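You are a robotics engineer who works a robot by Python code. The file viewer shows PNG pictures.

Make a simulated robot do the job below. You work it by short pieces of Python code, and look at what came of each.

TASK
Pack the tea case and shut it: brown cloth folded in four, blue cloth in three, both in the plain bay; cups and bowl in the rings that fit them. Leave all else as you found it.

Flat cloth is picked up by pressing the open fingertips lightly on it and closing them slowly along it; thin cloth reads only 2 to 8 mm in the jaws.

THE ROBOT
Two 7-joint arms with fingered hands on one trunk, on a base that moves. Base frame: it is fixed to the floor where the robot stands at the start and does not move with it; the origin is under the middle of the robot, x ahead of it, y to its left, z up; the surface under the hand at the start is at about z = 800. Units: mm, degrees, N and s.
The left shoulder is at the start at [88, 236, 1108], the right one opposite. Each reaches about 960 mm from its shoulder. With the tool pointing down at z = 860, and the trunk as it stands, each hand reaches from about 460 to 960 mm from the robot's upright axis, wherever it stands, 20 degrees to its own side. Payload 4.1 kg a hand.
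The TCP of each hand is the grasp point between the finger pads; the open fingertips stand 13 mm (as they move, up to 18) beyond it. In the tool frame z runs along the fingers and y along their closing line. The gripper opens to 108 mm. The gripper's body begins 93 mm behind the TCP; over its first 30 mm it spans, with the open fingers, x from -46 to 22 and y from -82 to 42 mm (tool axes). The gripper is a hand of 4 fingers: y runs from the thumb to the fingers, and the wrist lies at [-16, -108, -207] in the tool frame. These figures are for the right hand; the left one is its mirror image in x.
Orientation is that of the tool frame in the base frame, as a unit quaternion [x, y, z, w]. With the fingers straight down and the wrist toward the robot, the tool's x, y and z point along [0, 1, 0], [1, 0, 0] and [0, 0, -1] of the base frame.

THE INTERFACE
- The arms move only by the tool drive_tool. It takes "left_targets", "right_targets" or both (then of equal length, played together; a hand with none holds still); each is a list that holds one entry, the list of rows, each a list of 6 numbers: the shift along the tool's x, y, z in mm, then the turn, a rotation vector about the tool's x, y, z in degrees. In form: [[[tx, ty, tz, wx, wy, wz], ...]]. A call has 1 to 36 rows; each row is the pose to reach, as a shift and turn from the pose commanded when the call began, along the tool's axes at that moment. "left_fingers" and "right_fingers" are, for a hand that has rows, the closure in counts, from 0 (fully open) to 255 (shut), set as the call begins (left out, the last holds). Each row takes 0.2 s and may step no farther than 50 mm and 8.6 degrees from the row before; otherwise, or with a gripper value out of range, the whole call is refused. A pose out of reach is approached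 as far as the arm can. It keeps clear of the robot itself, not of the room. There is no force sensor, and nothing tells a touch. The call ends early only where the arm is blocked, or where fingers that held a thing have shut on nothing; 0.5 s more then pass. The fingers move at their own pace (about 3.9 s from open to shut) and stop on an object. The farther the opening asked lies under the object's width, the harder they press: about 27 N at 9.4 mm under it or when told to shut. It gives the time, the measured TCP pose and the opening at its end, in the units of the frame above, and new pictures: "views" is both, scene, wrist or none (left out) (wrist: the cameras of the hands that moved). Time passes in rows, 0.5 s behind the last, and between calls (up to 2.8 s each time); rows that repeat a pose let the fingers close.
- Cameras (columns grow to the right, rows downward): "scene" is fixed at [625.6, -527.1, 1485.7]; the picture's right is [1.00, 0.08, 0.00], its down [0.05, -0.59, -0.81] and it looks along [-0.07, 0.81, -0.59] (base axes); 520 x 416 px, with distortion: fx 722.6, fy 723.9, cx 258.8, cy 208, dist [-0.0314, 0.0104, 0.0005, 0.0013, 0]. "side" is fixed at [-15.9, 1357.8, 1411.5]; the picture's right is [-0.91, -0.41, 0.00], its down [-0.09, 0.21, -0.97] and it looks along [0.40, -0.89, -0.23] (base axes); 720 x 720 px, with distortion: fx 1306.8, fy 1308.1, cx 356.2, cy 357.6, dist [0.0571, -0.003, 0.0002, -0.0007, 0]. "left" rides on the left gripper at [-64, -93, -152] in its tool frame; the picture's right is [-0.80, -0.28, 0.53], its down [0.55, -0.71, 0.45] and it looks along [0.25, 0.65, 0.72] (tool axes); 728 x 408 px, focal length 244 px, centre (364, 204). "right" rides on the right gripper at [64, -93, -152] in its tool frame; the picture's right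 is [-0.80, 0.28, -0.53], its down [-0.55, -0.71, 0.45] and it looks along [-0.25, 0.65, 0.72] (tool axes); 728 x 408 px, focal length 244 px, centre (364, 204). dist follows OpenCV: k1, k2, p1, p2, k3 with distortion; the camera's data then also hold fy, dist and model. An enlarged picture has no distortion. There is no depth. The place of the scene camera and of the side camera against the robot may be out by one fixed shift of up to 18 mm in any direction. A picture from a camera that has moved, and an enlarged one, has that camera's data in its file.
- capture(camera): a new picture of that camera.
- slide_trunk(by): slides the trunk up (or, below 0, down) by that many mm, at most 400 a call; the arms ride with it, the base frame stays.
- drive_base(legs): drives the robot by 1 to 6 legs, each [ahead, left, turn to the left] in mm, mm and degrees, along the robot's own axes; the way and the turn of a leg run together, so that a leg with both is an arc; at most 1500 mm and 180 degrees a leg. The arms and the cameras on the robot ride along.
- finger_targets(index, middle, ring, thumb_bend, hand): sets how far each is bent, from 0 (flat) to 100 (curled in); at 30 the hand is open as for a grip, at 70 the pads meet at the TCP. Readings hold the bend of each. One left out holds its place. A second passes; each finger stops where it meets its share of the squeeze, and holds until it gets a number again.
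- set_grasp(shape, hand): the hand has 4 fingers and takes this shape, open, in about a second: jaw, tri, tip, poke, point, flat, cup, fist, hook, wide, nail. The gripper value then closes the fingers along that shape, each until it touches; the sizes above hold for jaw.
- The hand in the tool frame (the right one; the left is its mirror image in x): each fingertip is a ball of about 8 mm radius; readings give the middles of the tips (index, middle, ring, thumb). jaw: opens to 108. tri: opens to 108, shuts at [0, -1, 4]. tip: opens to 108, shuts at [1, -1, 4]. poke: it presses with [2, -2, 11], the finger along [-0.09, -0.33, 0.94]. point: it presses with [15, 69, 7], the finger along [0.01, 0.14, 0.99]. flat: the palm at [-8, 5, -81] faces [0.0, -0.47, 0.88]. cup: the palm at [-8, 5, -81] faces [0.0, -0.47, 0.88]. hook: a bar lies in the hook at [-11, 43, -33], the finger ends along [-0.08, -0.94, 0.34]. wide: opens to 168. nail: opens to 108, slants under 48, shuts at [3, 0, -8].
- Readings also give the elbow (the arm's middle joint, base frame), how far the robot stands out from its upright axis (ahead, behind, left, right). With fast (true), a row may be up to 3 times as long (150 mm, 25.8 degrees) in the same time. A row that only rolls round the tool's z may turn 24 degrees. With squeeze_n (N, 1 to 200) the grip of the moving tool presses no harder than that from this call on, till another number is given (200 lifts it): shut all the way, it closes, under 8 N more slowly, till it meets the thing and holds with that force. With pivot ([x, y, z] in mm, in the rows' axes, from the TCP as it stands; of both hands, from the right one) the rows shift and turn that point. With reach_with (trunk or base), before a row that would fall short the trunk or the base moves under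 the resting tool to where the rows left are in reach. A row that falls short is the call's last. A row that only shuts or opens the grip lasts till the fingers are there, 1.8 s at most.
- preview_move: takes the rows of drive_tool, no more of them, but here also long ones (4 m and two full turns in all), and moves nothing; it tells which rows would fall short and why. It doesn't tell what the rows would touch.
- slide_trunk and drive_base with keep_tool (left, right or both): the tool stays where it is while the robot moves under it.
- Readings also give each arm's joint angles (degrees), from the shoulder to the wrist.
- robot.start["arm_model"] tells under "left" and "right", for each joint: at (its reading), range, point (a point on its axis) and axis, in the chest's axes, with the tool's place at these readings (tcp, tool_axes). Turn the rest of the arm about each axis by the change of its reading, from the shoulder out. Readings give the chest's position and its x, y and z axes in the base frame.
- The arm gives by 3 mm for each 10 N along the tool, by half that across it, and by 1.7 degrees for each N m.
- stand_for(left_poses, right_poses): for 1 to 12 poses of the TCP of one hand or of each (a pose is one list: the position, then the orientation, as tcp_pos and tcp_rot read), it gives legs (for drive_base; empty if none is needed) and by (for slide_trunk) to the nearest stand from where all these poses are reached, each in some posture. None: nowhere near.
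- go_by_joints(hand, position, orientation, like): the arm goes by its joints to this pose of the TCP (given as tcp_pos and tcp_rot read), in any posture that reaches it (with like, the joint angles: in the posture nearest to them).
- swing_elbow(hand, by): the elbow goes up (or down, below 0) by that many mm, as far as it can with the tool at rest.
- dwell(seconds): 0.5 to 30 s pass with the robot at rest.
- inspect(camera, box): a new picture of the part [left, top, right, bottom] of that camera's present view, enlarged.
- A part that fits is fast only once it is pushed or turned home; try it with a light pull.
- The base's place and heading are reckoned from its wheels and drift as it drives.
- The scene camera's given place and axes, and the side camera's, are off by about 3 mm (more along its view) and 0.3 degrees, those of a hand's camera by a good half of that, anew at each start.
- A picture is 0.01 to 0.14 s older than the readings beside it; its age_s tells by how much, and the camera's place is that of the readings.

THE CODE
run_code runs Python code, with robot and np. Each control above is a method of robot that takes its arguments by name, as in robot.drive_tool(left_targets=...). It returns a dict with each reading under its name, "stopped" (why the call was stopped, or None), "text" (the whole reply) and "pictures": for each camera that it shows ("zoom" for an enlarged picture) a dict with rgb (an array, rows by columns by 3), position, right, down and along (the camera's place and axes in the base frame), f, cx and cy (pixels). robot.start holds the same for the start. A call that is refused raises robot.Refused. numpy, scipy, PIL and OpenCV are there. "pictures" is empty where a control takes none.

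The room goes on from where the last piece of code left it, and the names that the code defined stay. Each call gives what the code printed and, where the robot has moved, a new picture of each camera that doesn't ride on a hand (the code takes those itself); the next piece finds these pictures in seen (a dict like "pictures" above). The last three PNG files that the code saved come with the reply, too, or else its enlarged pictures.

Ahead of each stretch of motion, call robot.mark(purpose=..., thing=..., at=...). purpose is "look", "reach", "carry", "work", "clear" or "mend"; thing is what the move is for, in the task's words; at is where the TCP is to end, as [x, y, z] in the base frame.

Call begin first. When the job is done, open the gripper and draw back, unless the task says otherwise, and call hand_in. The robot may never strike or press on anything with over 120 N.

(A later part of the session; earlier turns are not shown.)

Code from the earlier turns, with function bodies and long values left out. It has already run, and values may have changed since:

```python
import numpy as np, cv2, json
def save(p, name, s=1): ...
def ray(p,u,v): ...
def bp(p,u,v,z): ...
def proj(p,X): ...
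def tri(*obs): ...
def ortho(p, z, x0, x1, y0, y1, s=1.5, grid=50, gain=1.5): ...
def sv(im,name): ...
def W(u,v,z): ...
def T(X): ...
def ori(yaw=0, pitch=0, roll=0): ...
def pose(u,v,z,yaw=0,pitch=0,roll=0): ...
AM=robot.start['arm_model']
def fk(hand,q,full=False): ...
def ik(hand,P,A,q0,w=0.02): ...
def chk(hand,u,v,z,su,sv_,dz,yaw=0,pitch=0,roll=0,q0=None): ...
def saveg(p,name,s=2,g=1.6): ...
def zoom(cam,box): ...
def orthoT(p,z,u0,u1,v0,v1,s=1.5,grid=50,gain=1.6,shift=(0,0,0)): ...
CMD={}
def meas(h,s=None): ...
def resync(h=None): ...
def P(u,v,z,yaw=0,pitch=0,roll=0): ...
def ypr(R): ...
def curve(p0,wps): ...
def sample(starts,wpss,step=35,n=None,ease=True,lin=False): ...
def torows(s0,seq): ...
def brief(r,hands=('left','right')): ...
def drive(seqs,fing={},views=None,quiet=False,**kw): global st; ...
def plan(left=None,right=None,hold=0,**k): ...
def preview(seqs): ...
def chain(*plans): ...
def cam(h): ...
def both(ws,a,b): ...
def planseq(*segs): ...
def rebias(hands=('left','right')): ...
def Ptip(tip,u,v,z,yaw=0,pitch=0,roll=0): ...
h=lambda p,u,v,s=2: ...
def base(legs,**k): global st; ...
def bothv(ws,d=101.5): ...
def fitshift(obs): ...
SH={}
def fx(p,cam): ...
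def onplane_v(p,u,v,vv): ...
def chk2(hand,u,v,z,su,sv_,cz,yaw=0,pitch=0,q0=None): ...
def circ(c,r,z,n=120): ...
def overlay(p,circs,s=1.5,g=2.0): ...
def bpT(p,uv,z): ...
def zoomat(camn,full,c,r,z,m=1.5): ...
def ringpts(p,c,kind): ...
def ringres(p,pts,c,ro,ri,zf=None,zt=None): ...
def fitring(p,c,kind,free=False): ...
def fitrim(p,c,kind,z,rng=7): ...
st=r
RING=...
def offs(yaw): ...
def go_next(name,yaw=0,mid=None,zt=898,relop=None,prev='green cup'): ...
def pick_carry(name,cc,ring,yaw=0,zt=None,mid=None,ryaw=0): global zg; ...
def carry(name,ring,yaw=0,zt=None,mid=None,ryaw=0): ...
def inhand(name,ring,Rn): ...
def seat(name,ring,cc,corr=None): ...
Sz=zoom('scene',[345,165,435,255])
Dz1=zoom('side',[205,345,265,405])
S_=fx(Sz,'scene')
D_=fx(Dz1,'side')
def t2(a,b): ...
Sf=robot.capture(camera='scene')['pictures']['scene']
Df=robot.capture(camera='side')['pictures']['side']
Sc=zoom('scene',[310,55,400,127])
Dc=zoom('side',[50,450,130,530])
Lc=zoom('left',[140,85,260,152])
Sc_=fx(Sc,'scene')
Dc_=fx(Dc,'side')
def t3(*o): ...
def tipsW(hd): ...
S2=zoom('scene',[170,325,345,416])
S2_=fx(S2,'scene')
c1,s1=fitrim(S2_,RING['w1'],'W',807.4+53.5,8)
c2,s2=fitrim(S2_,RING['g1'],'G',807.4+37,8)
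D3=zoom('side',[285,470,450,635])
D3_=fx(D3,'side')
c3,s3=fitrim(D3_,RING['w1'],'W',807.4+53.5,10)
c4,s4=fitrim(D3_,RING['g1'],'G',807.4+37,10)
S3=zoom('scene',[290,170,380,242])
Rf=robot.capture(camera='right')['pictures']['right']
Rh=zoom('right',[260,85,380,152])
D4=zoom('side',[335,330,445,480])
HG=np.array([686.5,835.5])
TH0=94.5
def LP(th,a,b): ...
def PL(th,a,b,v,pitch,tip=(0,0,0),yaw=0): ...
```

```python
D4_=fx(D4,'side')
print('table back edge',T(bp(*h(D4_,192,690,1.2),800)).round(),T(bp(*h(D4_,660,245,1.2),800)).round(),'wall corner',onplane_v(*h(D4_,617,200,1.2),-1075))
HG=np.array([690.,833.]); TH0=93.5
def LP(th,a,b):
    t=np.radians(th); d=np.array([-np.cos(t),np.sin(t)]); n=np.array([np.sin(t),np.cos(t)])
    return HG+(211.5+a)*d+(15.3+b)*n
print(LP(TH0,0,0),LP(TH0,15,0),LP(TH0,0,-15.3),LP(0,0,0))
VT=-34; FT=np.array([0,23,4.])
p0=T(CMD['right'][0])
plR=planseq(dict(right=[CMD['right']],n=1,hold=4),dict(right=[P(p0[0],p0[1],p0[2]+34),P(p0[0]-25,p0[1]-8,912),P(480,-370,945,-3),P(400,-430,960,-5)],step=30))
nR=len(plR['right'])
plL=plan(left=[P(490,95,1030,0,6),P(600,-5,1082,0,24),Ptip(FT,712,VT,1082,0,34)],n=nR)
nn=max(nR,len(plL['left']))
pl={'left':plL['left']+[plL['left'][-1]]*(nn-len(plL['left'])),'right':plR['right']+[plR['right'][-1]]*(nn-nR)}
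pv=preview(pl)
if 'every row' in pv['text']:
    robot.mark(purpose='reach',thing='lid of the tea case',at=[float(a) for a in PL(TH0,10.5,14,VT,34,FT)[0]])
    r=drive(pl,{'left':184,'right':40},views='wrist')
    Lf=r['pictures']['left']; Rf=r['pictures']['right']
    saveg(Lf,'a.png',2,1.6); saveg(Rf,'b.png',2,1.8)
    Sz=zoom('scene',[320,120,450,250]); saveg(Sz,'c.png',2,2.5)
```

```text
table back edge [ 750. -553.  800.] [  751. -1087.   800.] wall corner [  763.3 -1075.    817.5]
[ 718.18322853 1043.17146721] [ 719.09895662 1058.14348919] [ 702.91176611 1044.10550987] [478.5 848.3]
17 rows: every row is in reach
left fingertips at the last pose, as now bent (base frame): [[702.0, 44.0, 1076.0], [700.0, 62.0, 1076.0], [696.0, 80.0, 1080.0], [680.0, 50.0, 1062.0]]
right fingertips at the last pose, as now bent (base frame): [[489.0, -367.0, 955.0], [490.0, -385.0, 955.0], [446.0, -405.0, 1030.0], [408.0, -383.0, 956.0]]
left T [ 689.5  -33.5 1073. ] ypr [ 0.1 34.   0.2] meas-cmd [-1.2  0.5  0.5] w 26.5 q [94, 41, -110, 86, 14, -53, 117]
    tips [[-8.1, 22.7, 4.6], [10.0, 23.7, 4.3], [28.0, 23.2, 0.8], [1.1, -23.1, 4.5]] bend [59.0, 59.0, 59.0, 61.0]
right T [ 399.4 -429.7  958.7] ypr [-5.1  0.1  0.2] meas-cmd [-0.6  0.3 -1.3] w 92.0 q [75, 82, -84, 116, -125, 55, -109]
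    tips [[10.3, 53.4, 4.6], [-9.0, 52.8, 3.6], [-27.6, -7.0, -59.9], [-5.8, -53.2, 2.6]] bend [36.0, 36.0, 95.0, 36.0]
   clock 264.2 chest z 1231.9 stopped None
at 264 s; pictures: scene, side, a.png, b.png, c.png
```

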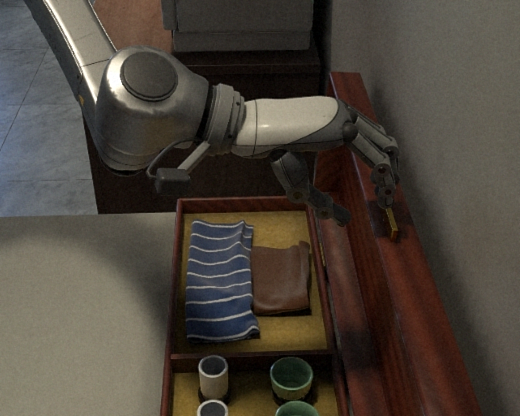

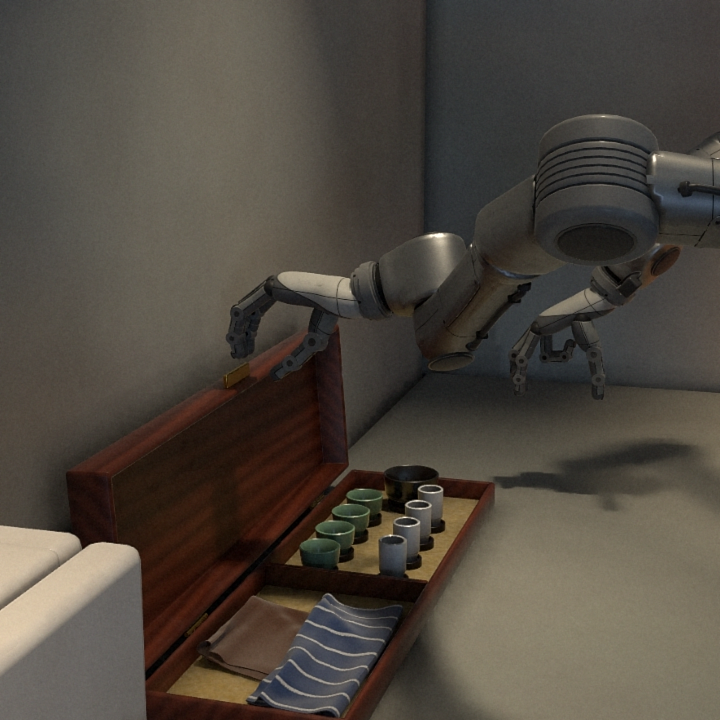

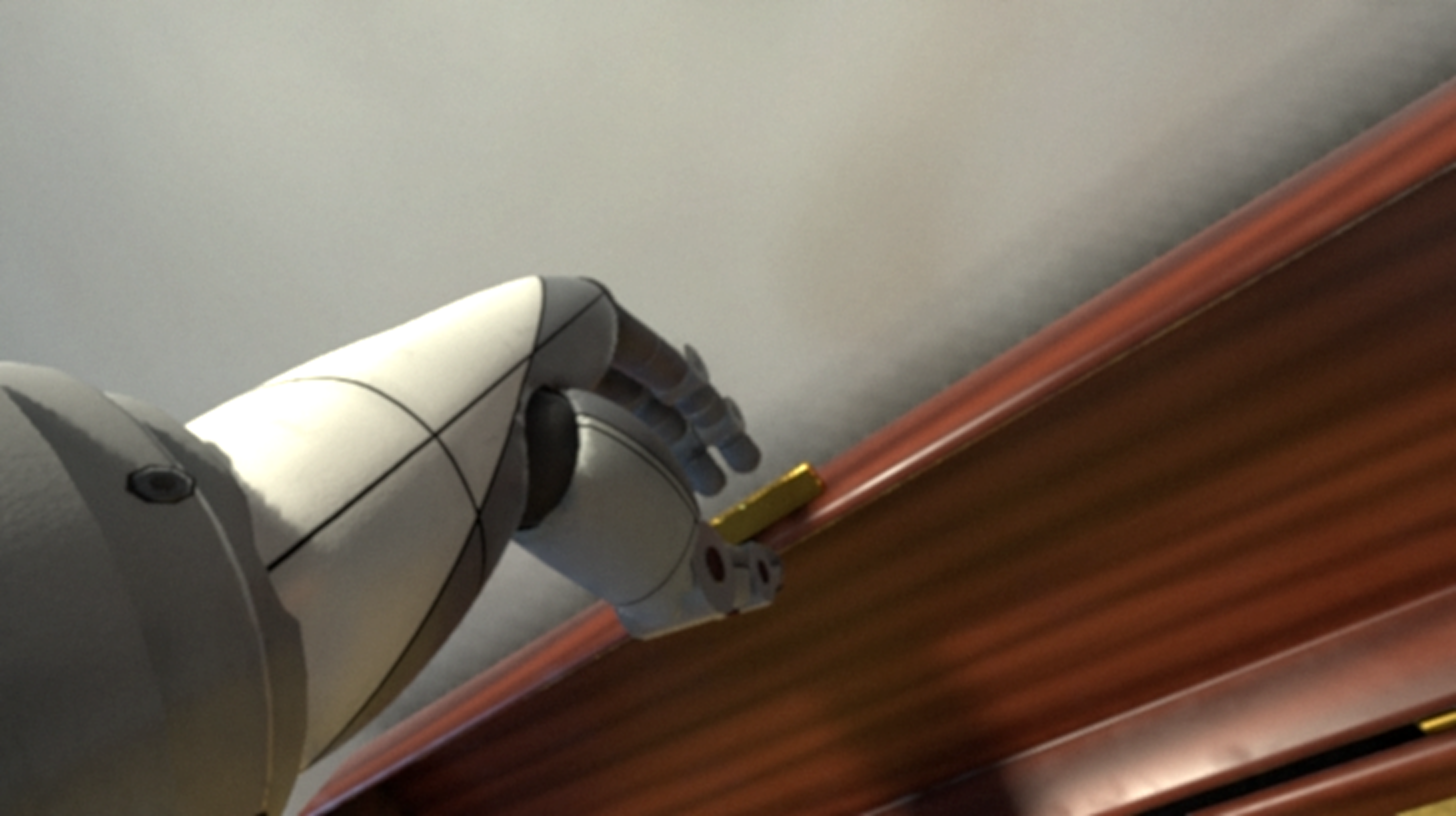

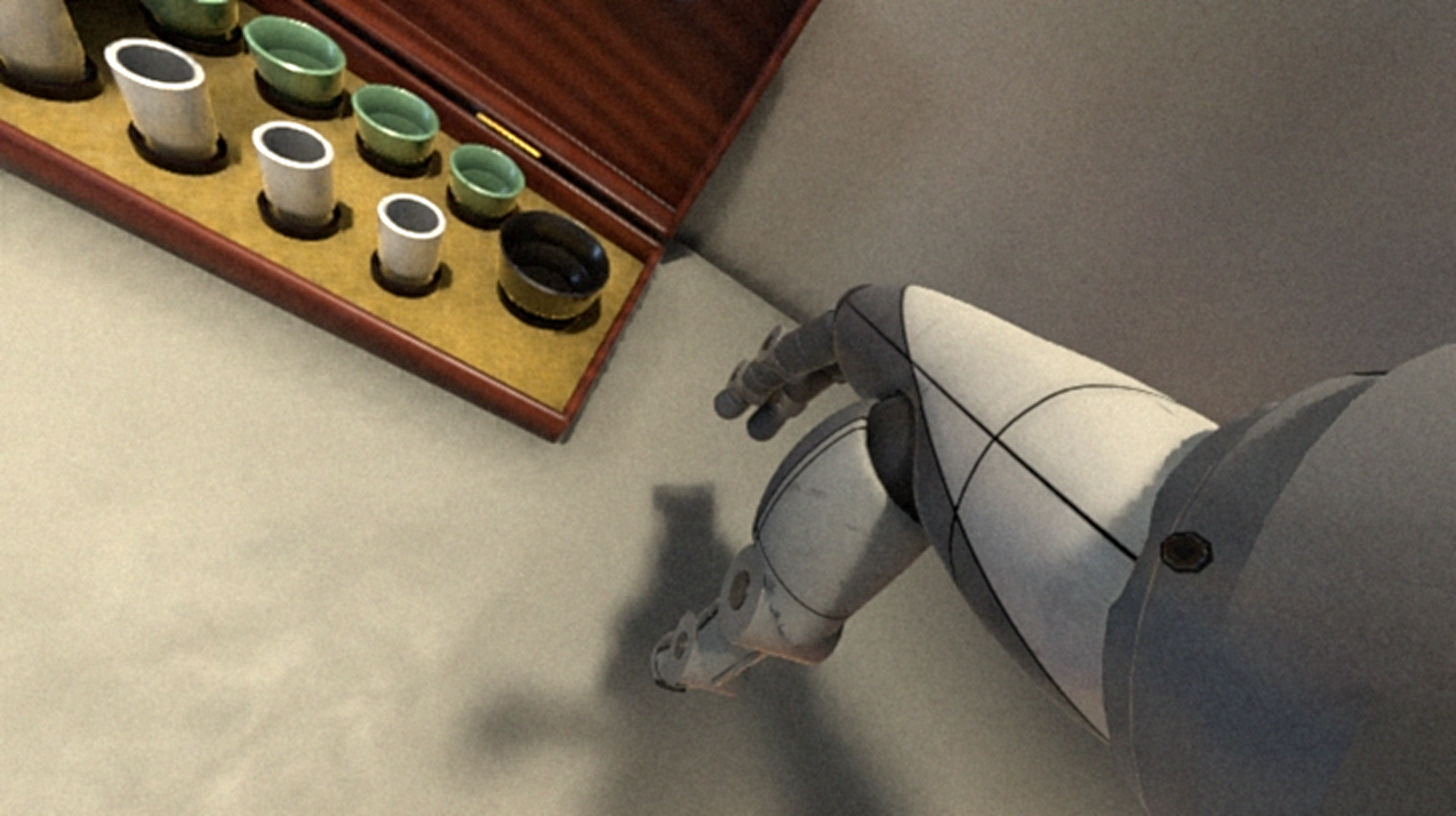

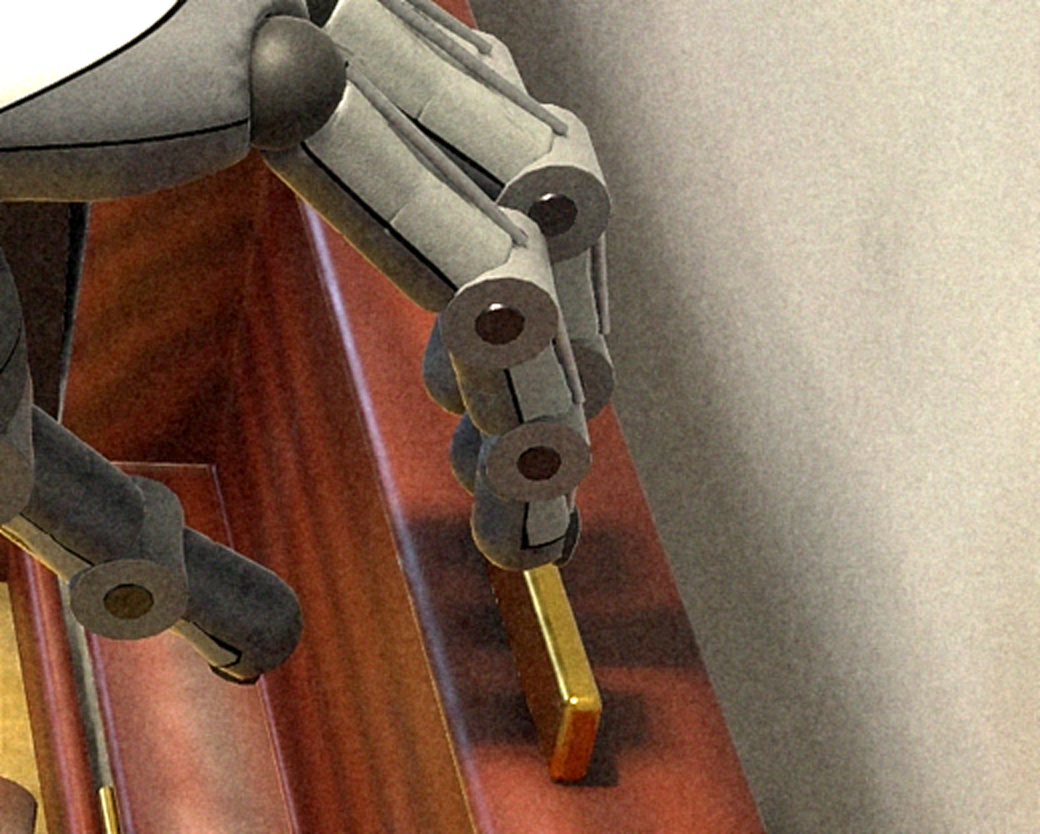

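```python
D5=zoom('side',[290,450,460,620]); saveg(D5,'a.png',1.4,2.3)
S5=zoom('scene',[160,190,350,360]); saveg(S5,'b.png',2,2.0)
D6=zoom('side',[205,270,335,400]); D6_=fx(D6,'side')
def balls(hd):
    p,R=meas(hd); return [p+R.apply(t) for t in st[hd+'_fingertips']]
def drawballs(pic,hd,s,g,off=(1,3.5,0)):
    im=cv2.resize(np.clip(pic['rgb'].astype(float)*g,0,255).astype(np.uint8),None,fx=s,fy=s,interpolation=cv2.INTER_CUBIC)
    for X in balls(hd):
        X=X+W(*off); uv=(proj(pic,X)[0]+.5)*s-.5; rr=8*pic['f']/np.dot(X-pic['position'],pic['along'])*s
        cv2.circle(im,(int(uv[0]),int(uv[1])),int(rr),(255,0,255),1)
    return im
sv(drawballs(D6_,'left',1.3,2.6),'c.png')
print([T(x).round(1) for x in balls('left')])
Sz_=fx(Sz,'scene'); print('index in scene pred',(proj(Sz_,balls('left')[0]+W(1,3.5,0))[0]*2).round(),'thumb',(proj(Sz_,balls('left')[3]+W(1,3.5,0))[0]*2).round())
print('tab right top L+scene',t3(h(Lf,806,465,2),h(Sz_,579,702,2)))
```

```text
[array([ 710.9,  -41.5, 1081.8]), array([ 711.5,  -23.4, 1082.7]), array([ 709.1,   -5.5, 1085.4]), array([ 672.8,  -32.4, 1056.4])]
index in scene pred [522. 512.] thumb [249. 619.]
tab right top L+scene (array([ 718.5,  -58.8, 1060.9]), [0.9, 0.9])
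at 264 s; pictures: a.png, b.png, c.png
```

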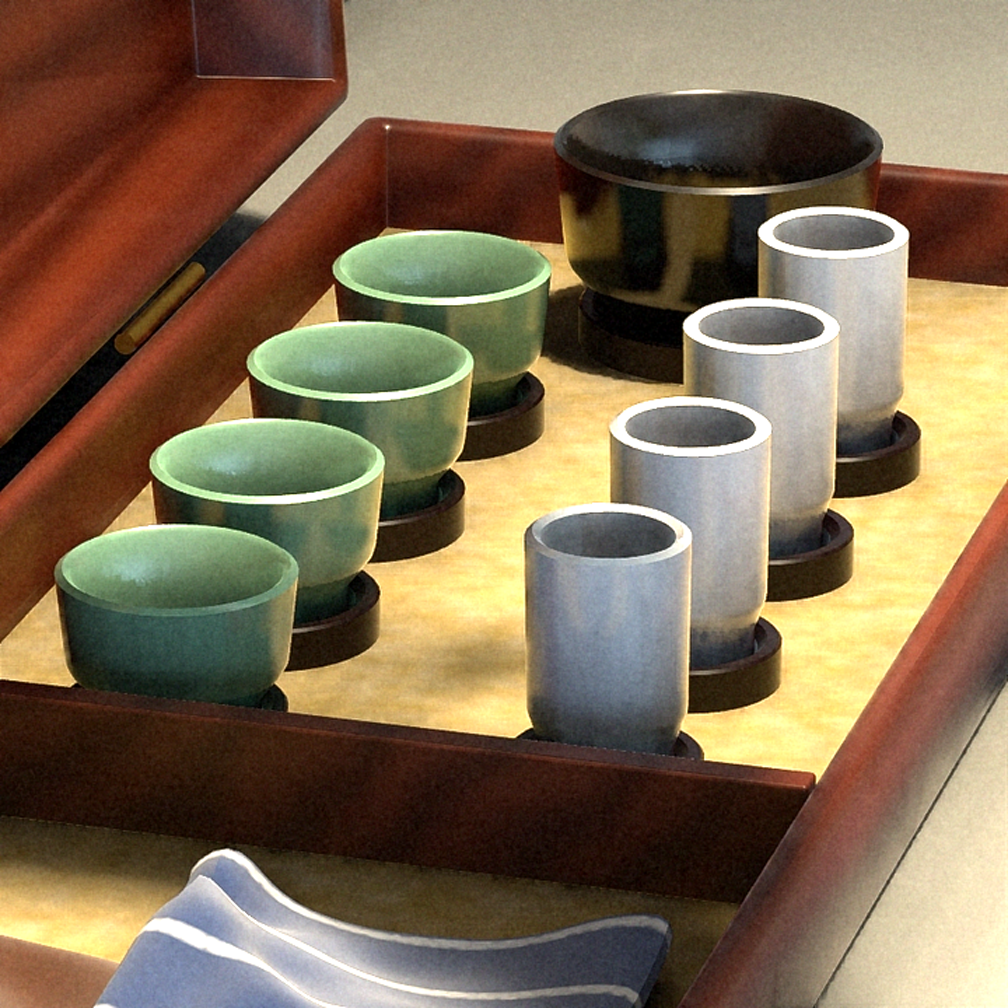

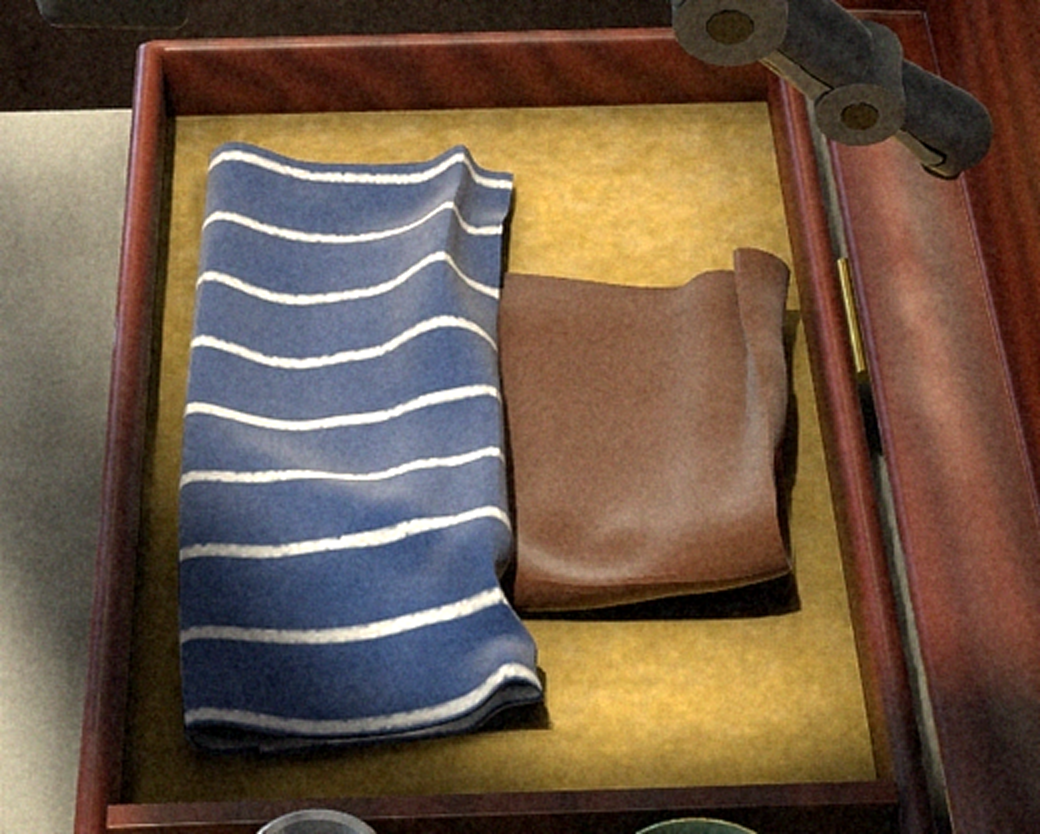

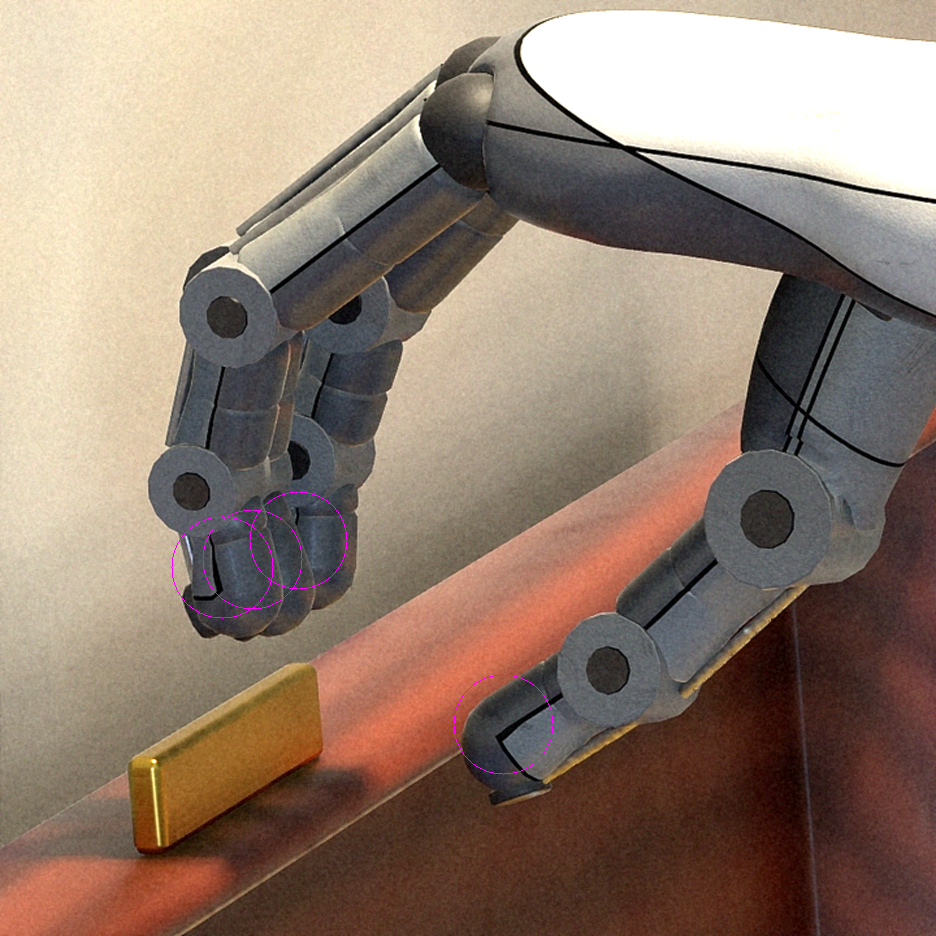

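```python
HG=np.array([690.,834.5])
def LP(th,a,b):
    t=np.radians(th); d=np.array([-np.cos(t),np.sin(t)]); n=np.array([np.sin(t),np.cos(t)])
    return HG+(213+a)*d+(15.3+b)*n
print(LP(TH0,0,0),LP(TH0,15,0),LP(TH0,11,14))
S0=zoom('scene',[150,180,350,340])
rebias(['left']); FT=np.array([0,27.5,4.3])
robot.mark(purpose='reach',thing='lid of the tea case',at=[float(a) for a in PL(TH0,11,14,VT,33,FT)[0]])
pl=plan(left=[PL(TH0,31,9,VT,34,FT),PL(TH0,22,14.5,VT,33.5,FT),PL(TH0,11,14.5,VT,33,FT)],n=5)
r=drive(pl,{'left':164})
print([T(x).round(1) for x in balls('left')])
D6=zoom('side',[205,290,335,420]); sv(drawballs(fx(D6,'side'),'left',1.2,2.6,off=(1,3.5,-3)),'a.png')
Sz=zoom('scene',[320,140,450,270]); sv(drawballs(fx(Sz,'scene'),'left',2,2.5,off=(1,3.5,-3)),'b.png')
```

```text
[ 718.27480134 1046.16866941] [ 719.19052943 1061.14069139] [ 732.92022245 1056.29347264]
left T [ 708.4  -34.3 1045.5] ypr [-0.5 33.3  0.2] meas-cmd [ 0.4 -0.3  0.6] w 35.1 q [90, 38, -109, 80, 13, -49, 116]
    tips [[-8.0, 26.7, 4.1], [10.4, 27.4, 4.6], [27.8, 26.9, 1.3], [3.7, -27.8, 4.1]] bend [56.0, 56.0, 56.0, 57.0]
   clock 265.5 chest z 1231.9 stopped None
[array([ 732.9,  -42.5, 1056.7]), array([ 733.9,  -24.1, 1056.7]), array([ 731.8,   -6.7, 1059.3]), array([ 687.4,  -30.4, 1026.8])]
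at 266 s; pictures: scene, side, a.png, b.png
```

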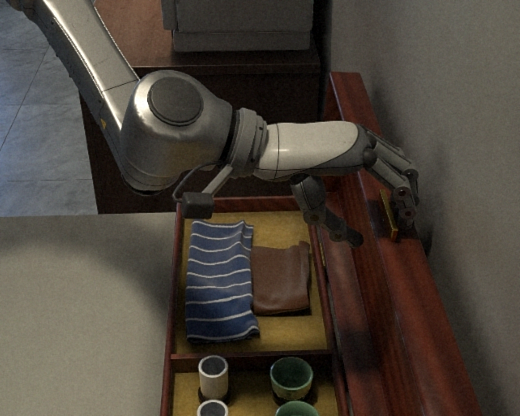

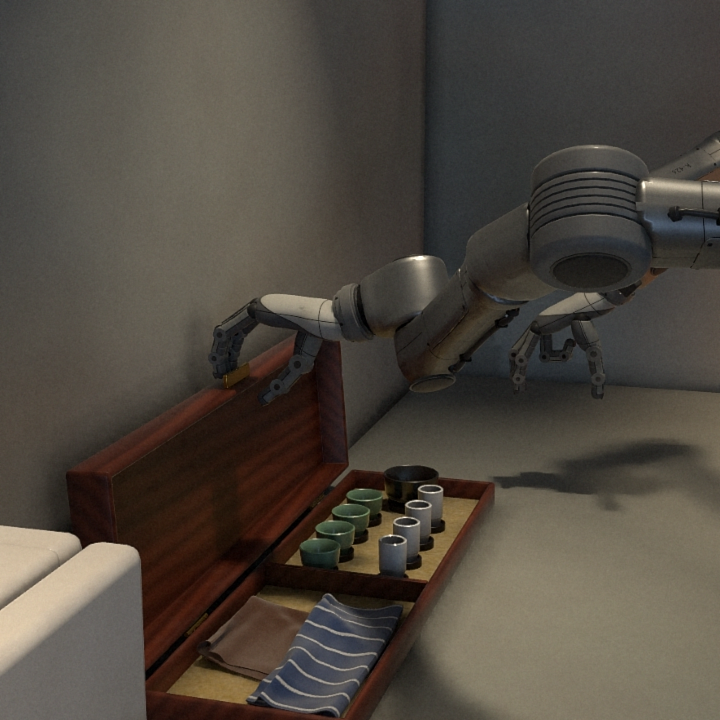

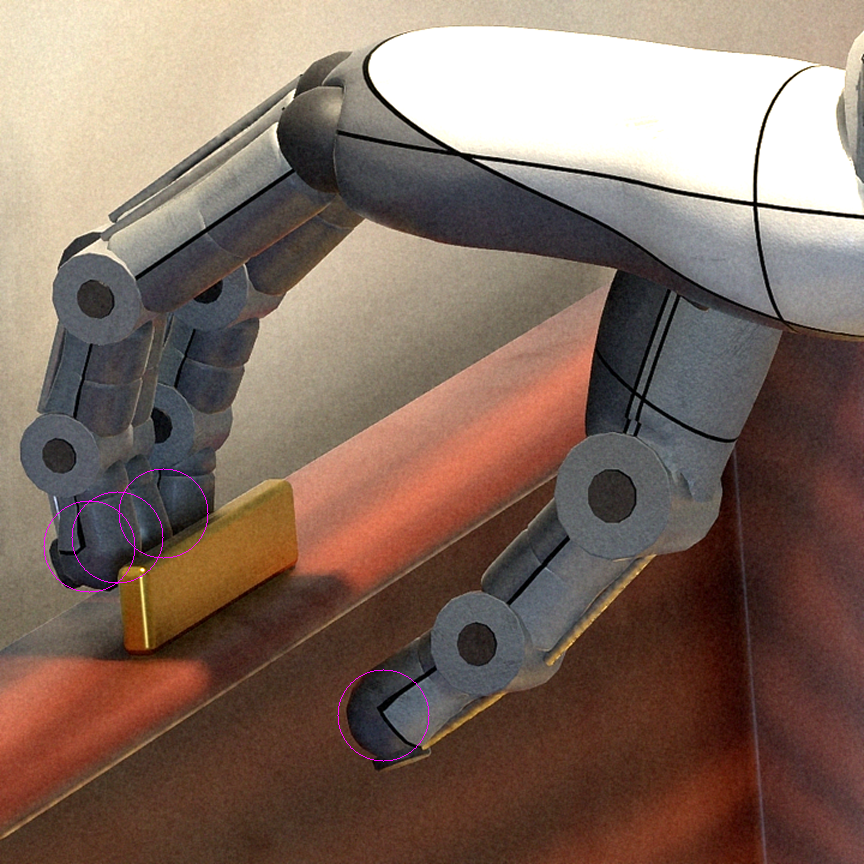

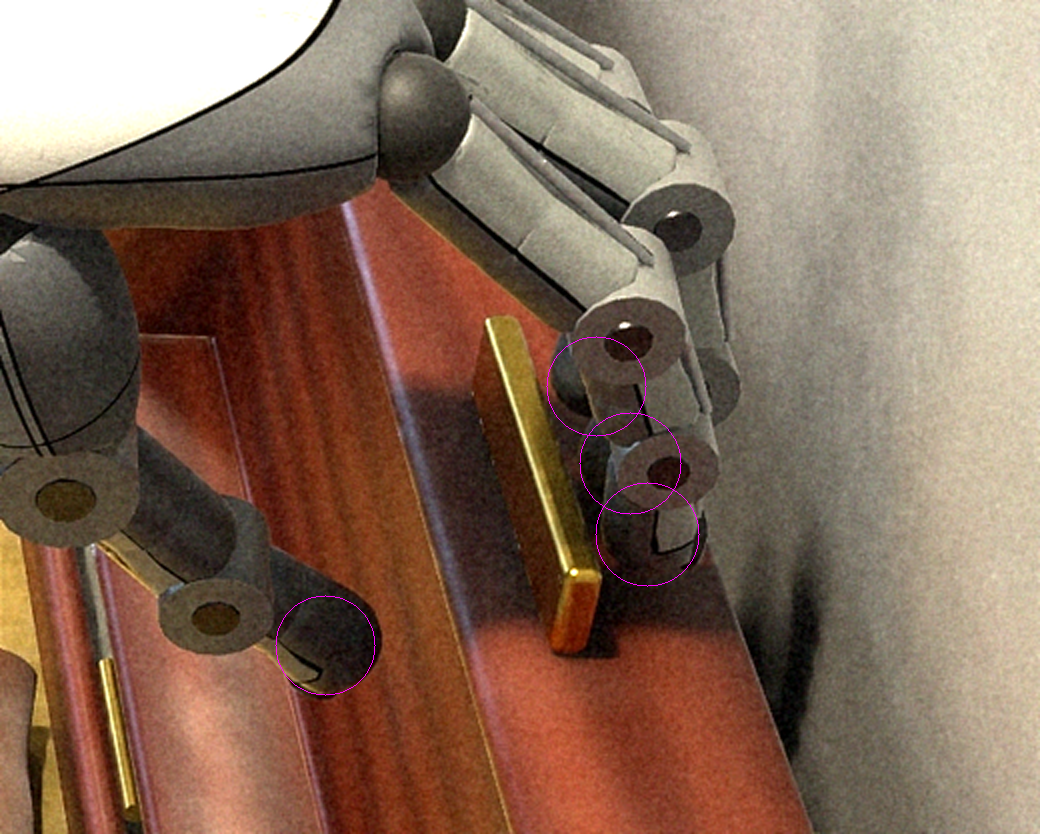

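```python
robot.mark(purpose='work',thing='lid of the tea case',at=[float(a) for a in PL(0,11,0,VT,47,(0,0,3))[0]])
FT=np.array([0,27,4.3])
pl=plan(left=[PL(91.5,10.6,11,VT,29,FT),PL(88,10.4,11,VT,22,FT),PL(84.5,10.4,11,VT,15,FT)],n=6)
r=drive(pl)
print([T(x).round(1) for x in balls('left')])
D6=zoom('side',[225,290,355,420]); sv(drawballs(fx(D6,'side'),'left',1.2,2.6,off=(1,3.5,-3)),'a.png')
Sz=zoom('scene',[280,140,410,270]); sv(drawballs(fx(Sz,'scene'),'left',2,2.5,off=(1,3.5,-3)),'b.png')
S2=zoom('scene',[170,325,345,416]); S2_=fx(S2,'scene')
print(fitrim(S2_,RING['w1'],'W',807.4+53.5,8),fitrim(S2_,RING['g1'],'G',807.4+37,8))
```

```text
left T [ 668.1  -34.2 1056.8] ypr [-0.2 15.2  0.1] meas-cmd [ 0.5 -0.2  0.2] w 37.2 q [100, 40, -112, 86, 45, -46, 100]
    tips [[-9.1, 26.8, 3.9], [10.0, 27.5, 3.5], [27.3, 27.7, 0.3], [3.7, -27.8, 4.1]] bend [55.0, 56.0, 56.0, 57.0]
   clock 267.2 chest z 1231.9 stopped None
[array([ 695. ,  -43.4, 1060. ]), array([ 695.6,  -24.3, 1060.6]), array([ 695. ,   -7. , 1063.8]), array([ 642.4,  -30.4, 1045.6])]
(array([538.3, -43.2]), np.float64(1.562)) (array([627.01, -41.99]), np.float64(1.279))
at 267 s; pictures: scene, side, a.png, b.png
```

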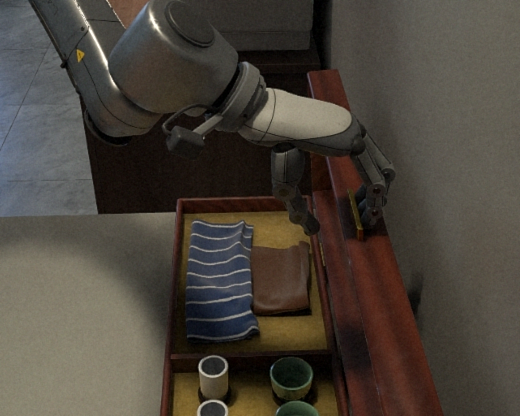

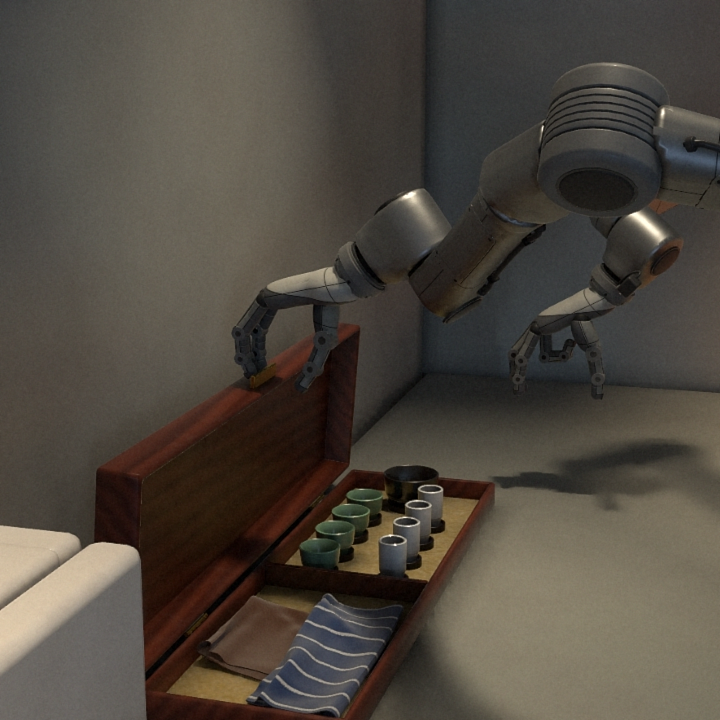

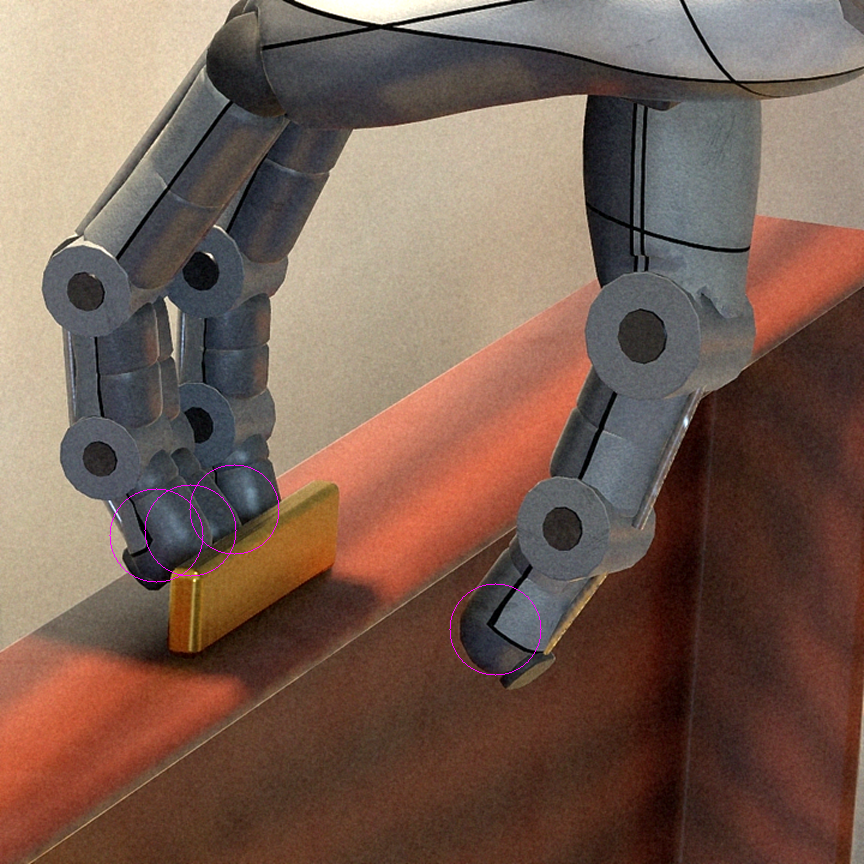

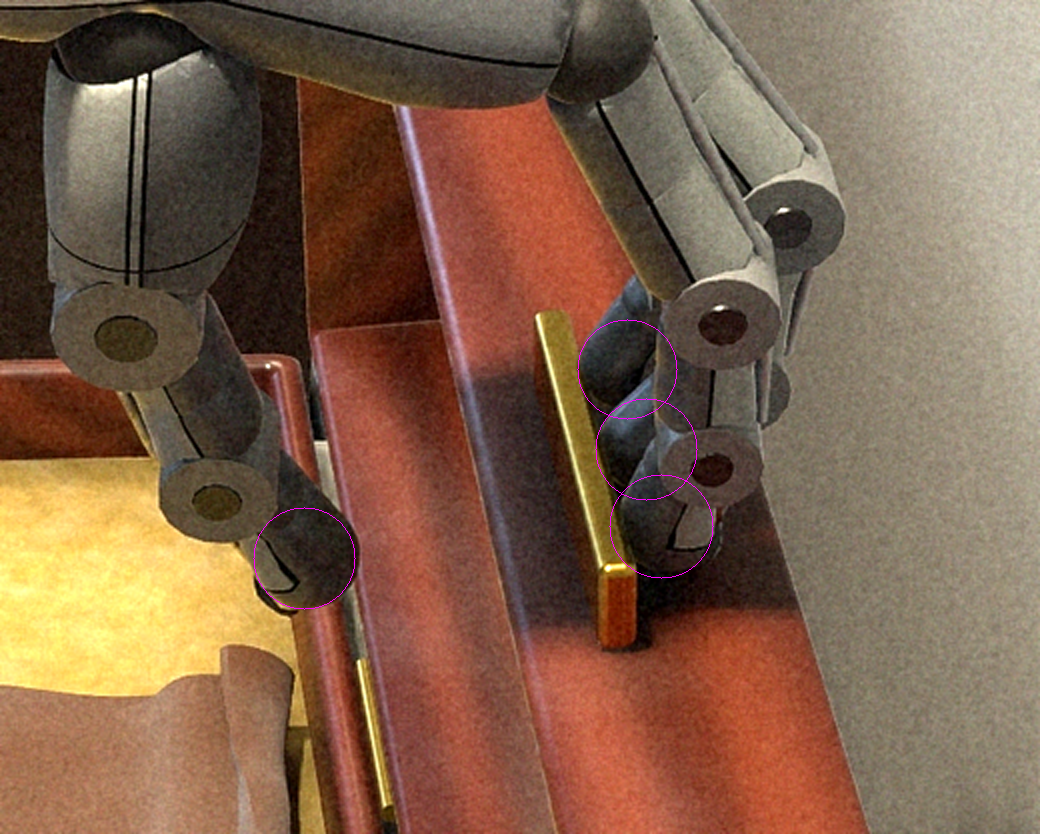

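```python
PC=np.array([0,0,4.2])
r=drive(plan(left=[PL(80.6,11.6,0,VT,11,PC)],n=2,hold=2),{'left':255},squeeze_n=10)
print([T(x).round(1) for x in balls('left')])
Sz=zoom('scene',[270,140,400,270]); sv(drawballs(fx(Sz,'scene'),'left',1.6,2.5,off=(1,3.5,-3)),'c.png')
def pit(th): return float(np.interp(th,[0,20,35,50,65,80.6],[47,47,45,37,25,11]))
if 1.0<r['left_grip_width']<10:
    wps=[PL(th,11.4,0,VT,pit(th),PC) for th in np.linspace(80.6,38,8)[1:]]
    pl=plan(left=wps,n=12); pv=preview(pl)
    if 'every row' in pv['text']:
        r=drive(pl,views='wrist')
        print([T(x).round(1) for x in balls('left')])
        x=meas('left')[0]; uv=proj(fx(Df,'side'),x)[0]
        D6=zoom('side',[uv[0]-65,uv[1]-65,uv[0]+65,uv[1]+65]); sv(drawballs(fx(D6,'side'),'left',1.2,2.6,off=(1,3.5,-3)),'a.png')
        uv=proj(fx(Sf,'scene'),x)[0]
        Sz=zoom('scene',[uv[0]-65,uv[1]-60,uv[0]+65,uv[1]+44]); sv(drawballs(fx(Sz,'scene'),'left',2,2.5,off=(1,3.5,-3)),'b.png')
```

```text
left T [ 668.1  -34.3 1063.4] ypr [ 0.1 11.1  0.1] meas-cmd [ 0.5 -0.3  0.7] w 22.9 q [103, 39, -114, 84, 55, -44, 94]
    tips [[-9.1, 27.6, 4.1], [10.1, 28.1, 4.3], [27.5, 27.1, -0.6], [-0.7, -11.1, 4.7]] bend [55.0, 55.0, 56.0, 69.0]
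   clock 268.5 chest z 1231.3 stopped None
[array([ 696. ,  -43.3, 1064.7]), array([ 696.5,  -24.1, 1064.6]), array([ 694.5,   -6.7, 1069.3]), array([ 658.1,  -35. , 1056.7])]
at 269 s; pictures: scene, side, c.png
```

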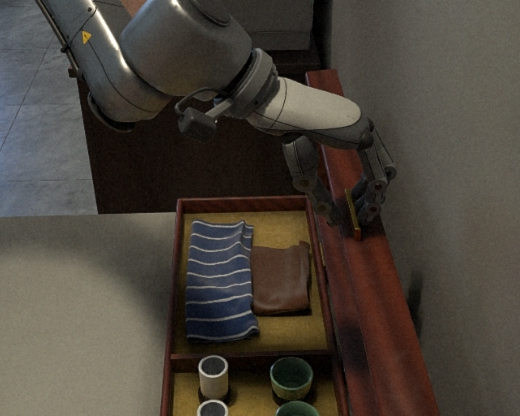

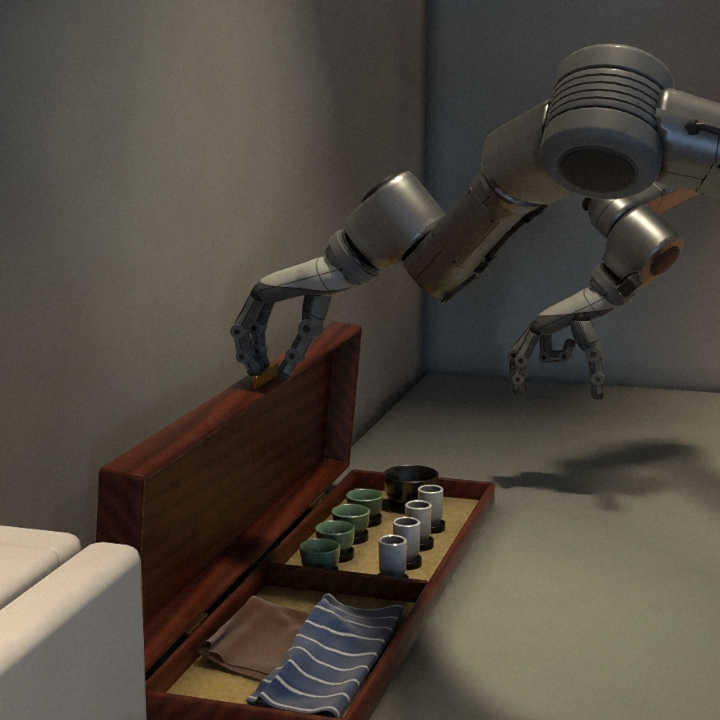

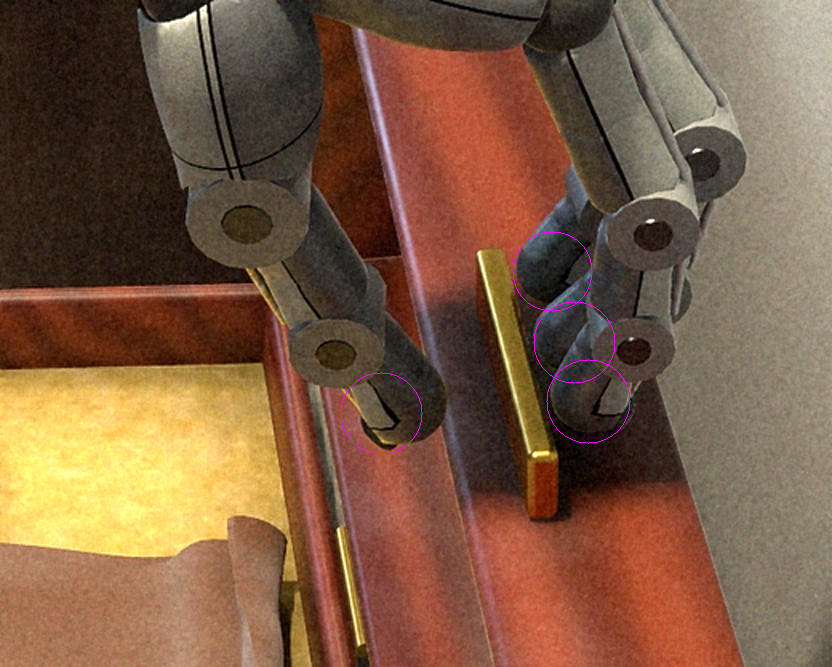

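```python
c_=robot.capture(camera='scene'); print(c_['text']); print([k for k in c_])
Sz=zoom('scene',[295,150,405,250]); saveg(Sz,'a.png',2,2.8)
D6=zoom('side',[225,305,335,415]); saveg(D6,'b.png',1.2,2.8)
Lz=zoom('left',[290,185,450,310]); saveg(Lz,'c.png',1.4,2.0)
```

```text
taken
['stopped', 'text', 'taken', 'pictures']
at 270 s; pictures: a.png, b.png, c.png
```

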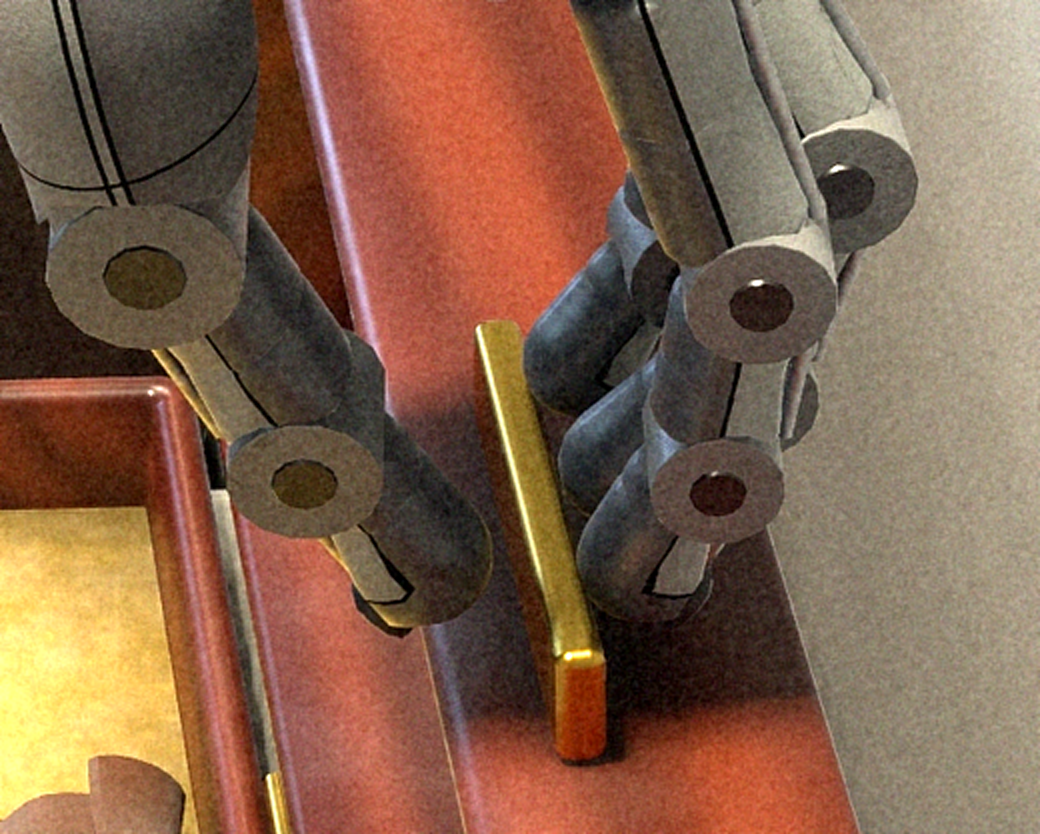

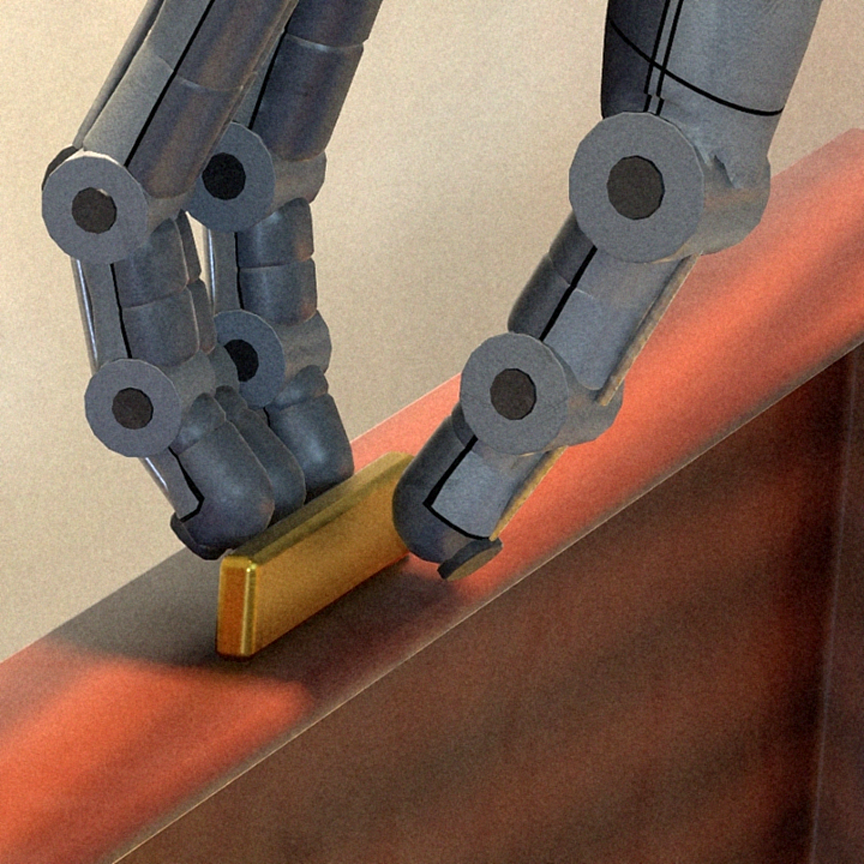

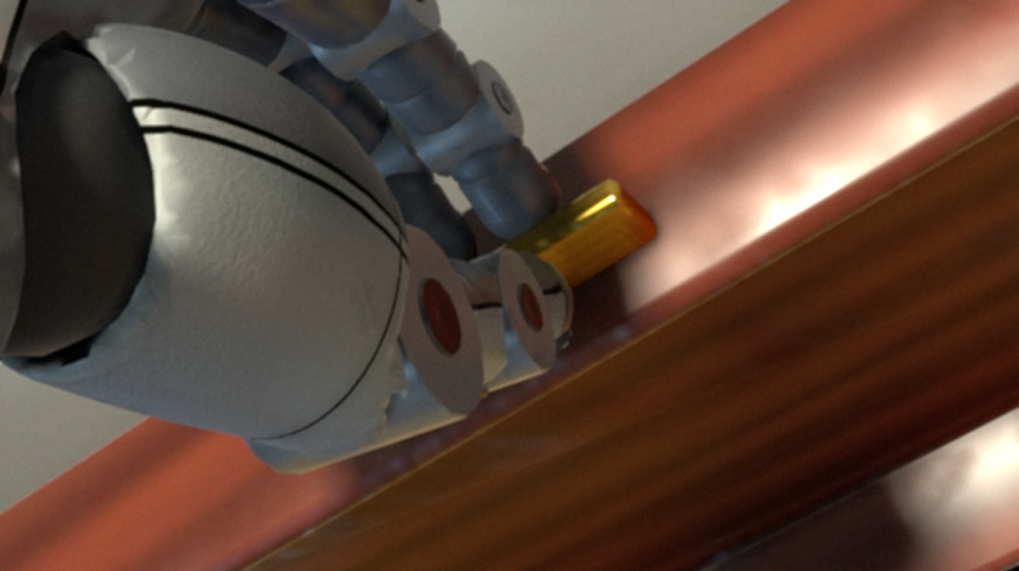

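```python
PC=np.array([0,10,4.3])
def pit(th): return float(np.interp(th,[0,20,38,50,84],[47,47,45,39.5,8.5]))
def lidco(X):
    x=T(X)[[0,2]]-HG; r_=np.hypot(*x); return round(r_-213.5,1), round(np.degrees(np.arctan2(x[1],-x[0]))-np.degrees(np.arctan2(15.3,224)),1)
p,R=meas('left'); print('now',lidco(p+R.apply(PC)))
wps=[PL(82.6,11.0,0,VT,pit(82.6),PC)]+[PL(th,11.0,0,VT,pit(th),PC) for th in np.linspace(78,40,8)]
pl=planseq(dict(left=wps[:1],n=1),dict(left=wps[1:],n=13)); pv=preview(pl)
def lidpics(off=(1,3.5,-3)):
    x=meas('left')[0]; uv=proj(fx(Df,'side'),x)[0]
    D6=zoom('side',[uv[0]-65,uv[1]-65,uv[0]+65,uv[1]+65]); sv(drawballs(fx(D6,'side'),'left',1.2,2.6,off=off),'a.png')
    uv=proj(fx(Sf,'scene'),x)[0]; uv[1]=min(uv[1],416-45)
    Sz=zoom('scene',[uv[0]-65,uv[1]-60,uv[0]+65,uv[1]+44]); sv(drawballs(fx(Sz,'scene'),'left',2,2.5,off=off),'b.png')
    return D6,Sz
if 'every row' in pv['text']:
    r=drive(pl)
    print([T(x).round(1) for x in balls('left')],[lidco(x) for x in balls('left')])
    D6,Sz=lidpics()
```

```text
now (np.float64(13.4), np.float64(83.2))
14 rows: every row is in reach
left fingertips at the last pose, as now bent (base frame): [[538.0, 24.0, 998.0], [536.0, 42.0, 1000.0], [531.0, 59.0, 1001.0], [521.0, 27.0, 987.0]]
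left T [516.7 -33.6 988.1] ypr [-0.2 44.5  0.2] meas-cmd [-1.4  0.4  1.8] w 11.7 q [85, 43, -118, 114, -10, -88, 133]
    tips [[-8.0, 20.1, 3.9], [10.1, 20.7, 2.7], [27.9, 21.3, 0.5], [-3.7, 1.8, 0.7]] bend [61.0, 60.0, 61.0, 72.0]
   clock 272.9 chest z 1230.7 stopped None
[array([533.7, -41.6, 999.4]), array([ 533.3,  -23.6, 1000.7]), array([ 532.2,   -5.8, 1002.7]), array([518.4, -37.3, 988.9])] [(np.float64(13.7), np.float64(42.6)), (np.float64(14.9), np.float64(42.8)), (np.float64(17.1), np.float64(42.9)), (np.float64(17.3), np.float64(38.1))]
at 273 s; pictures: scene, side, a.png, b.png
```

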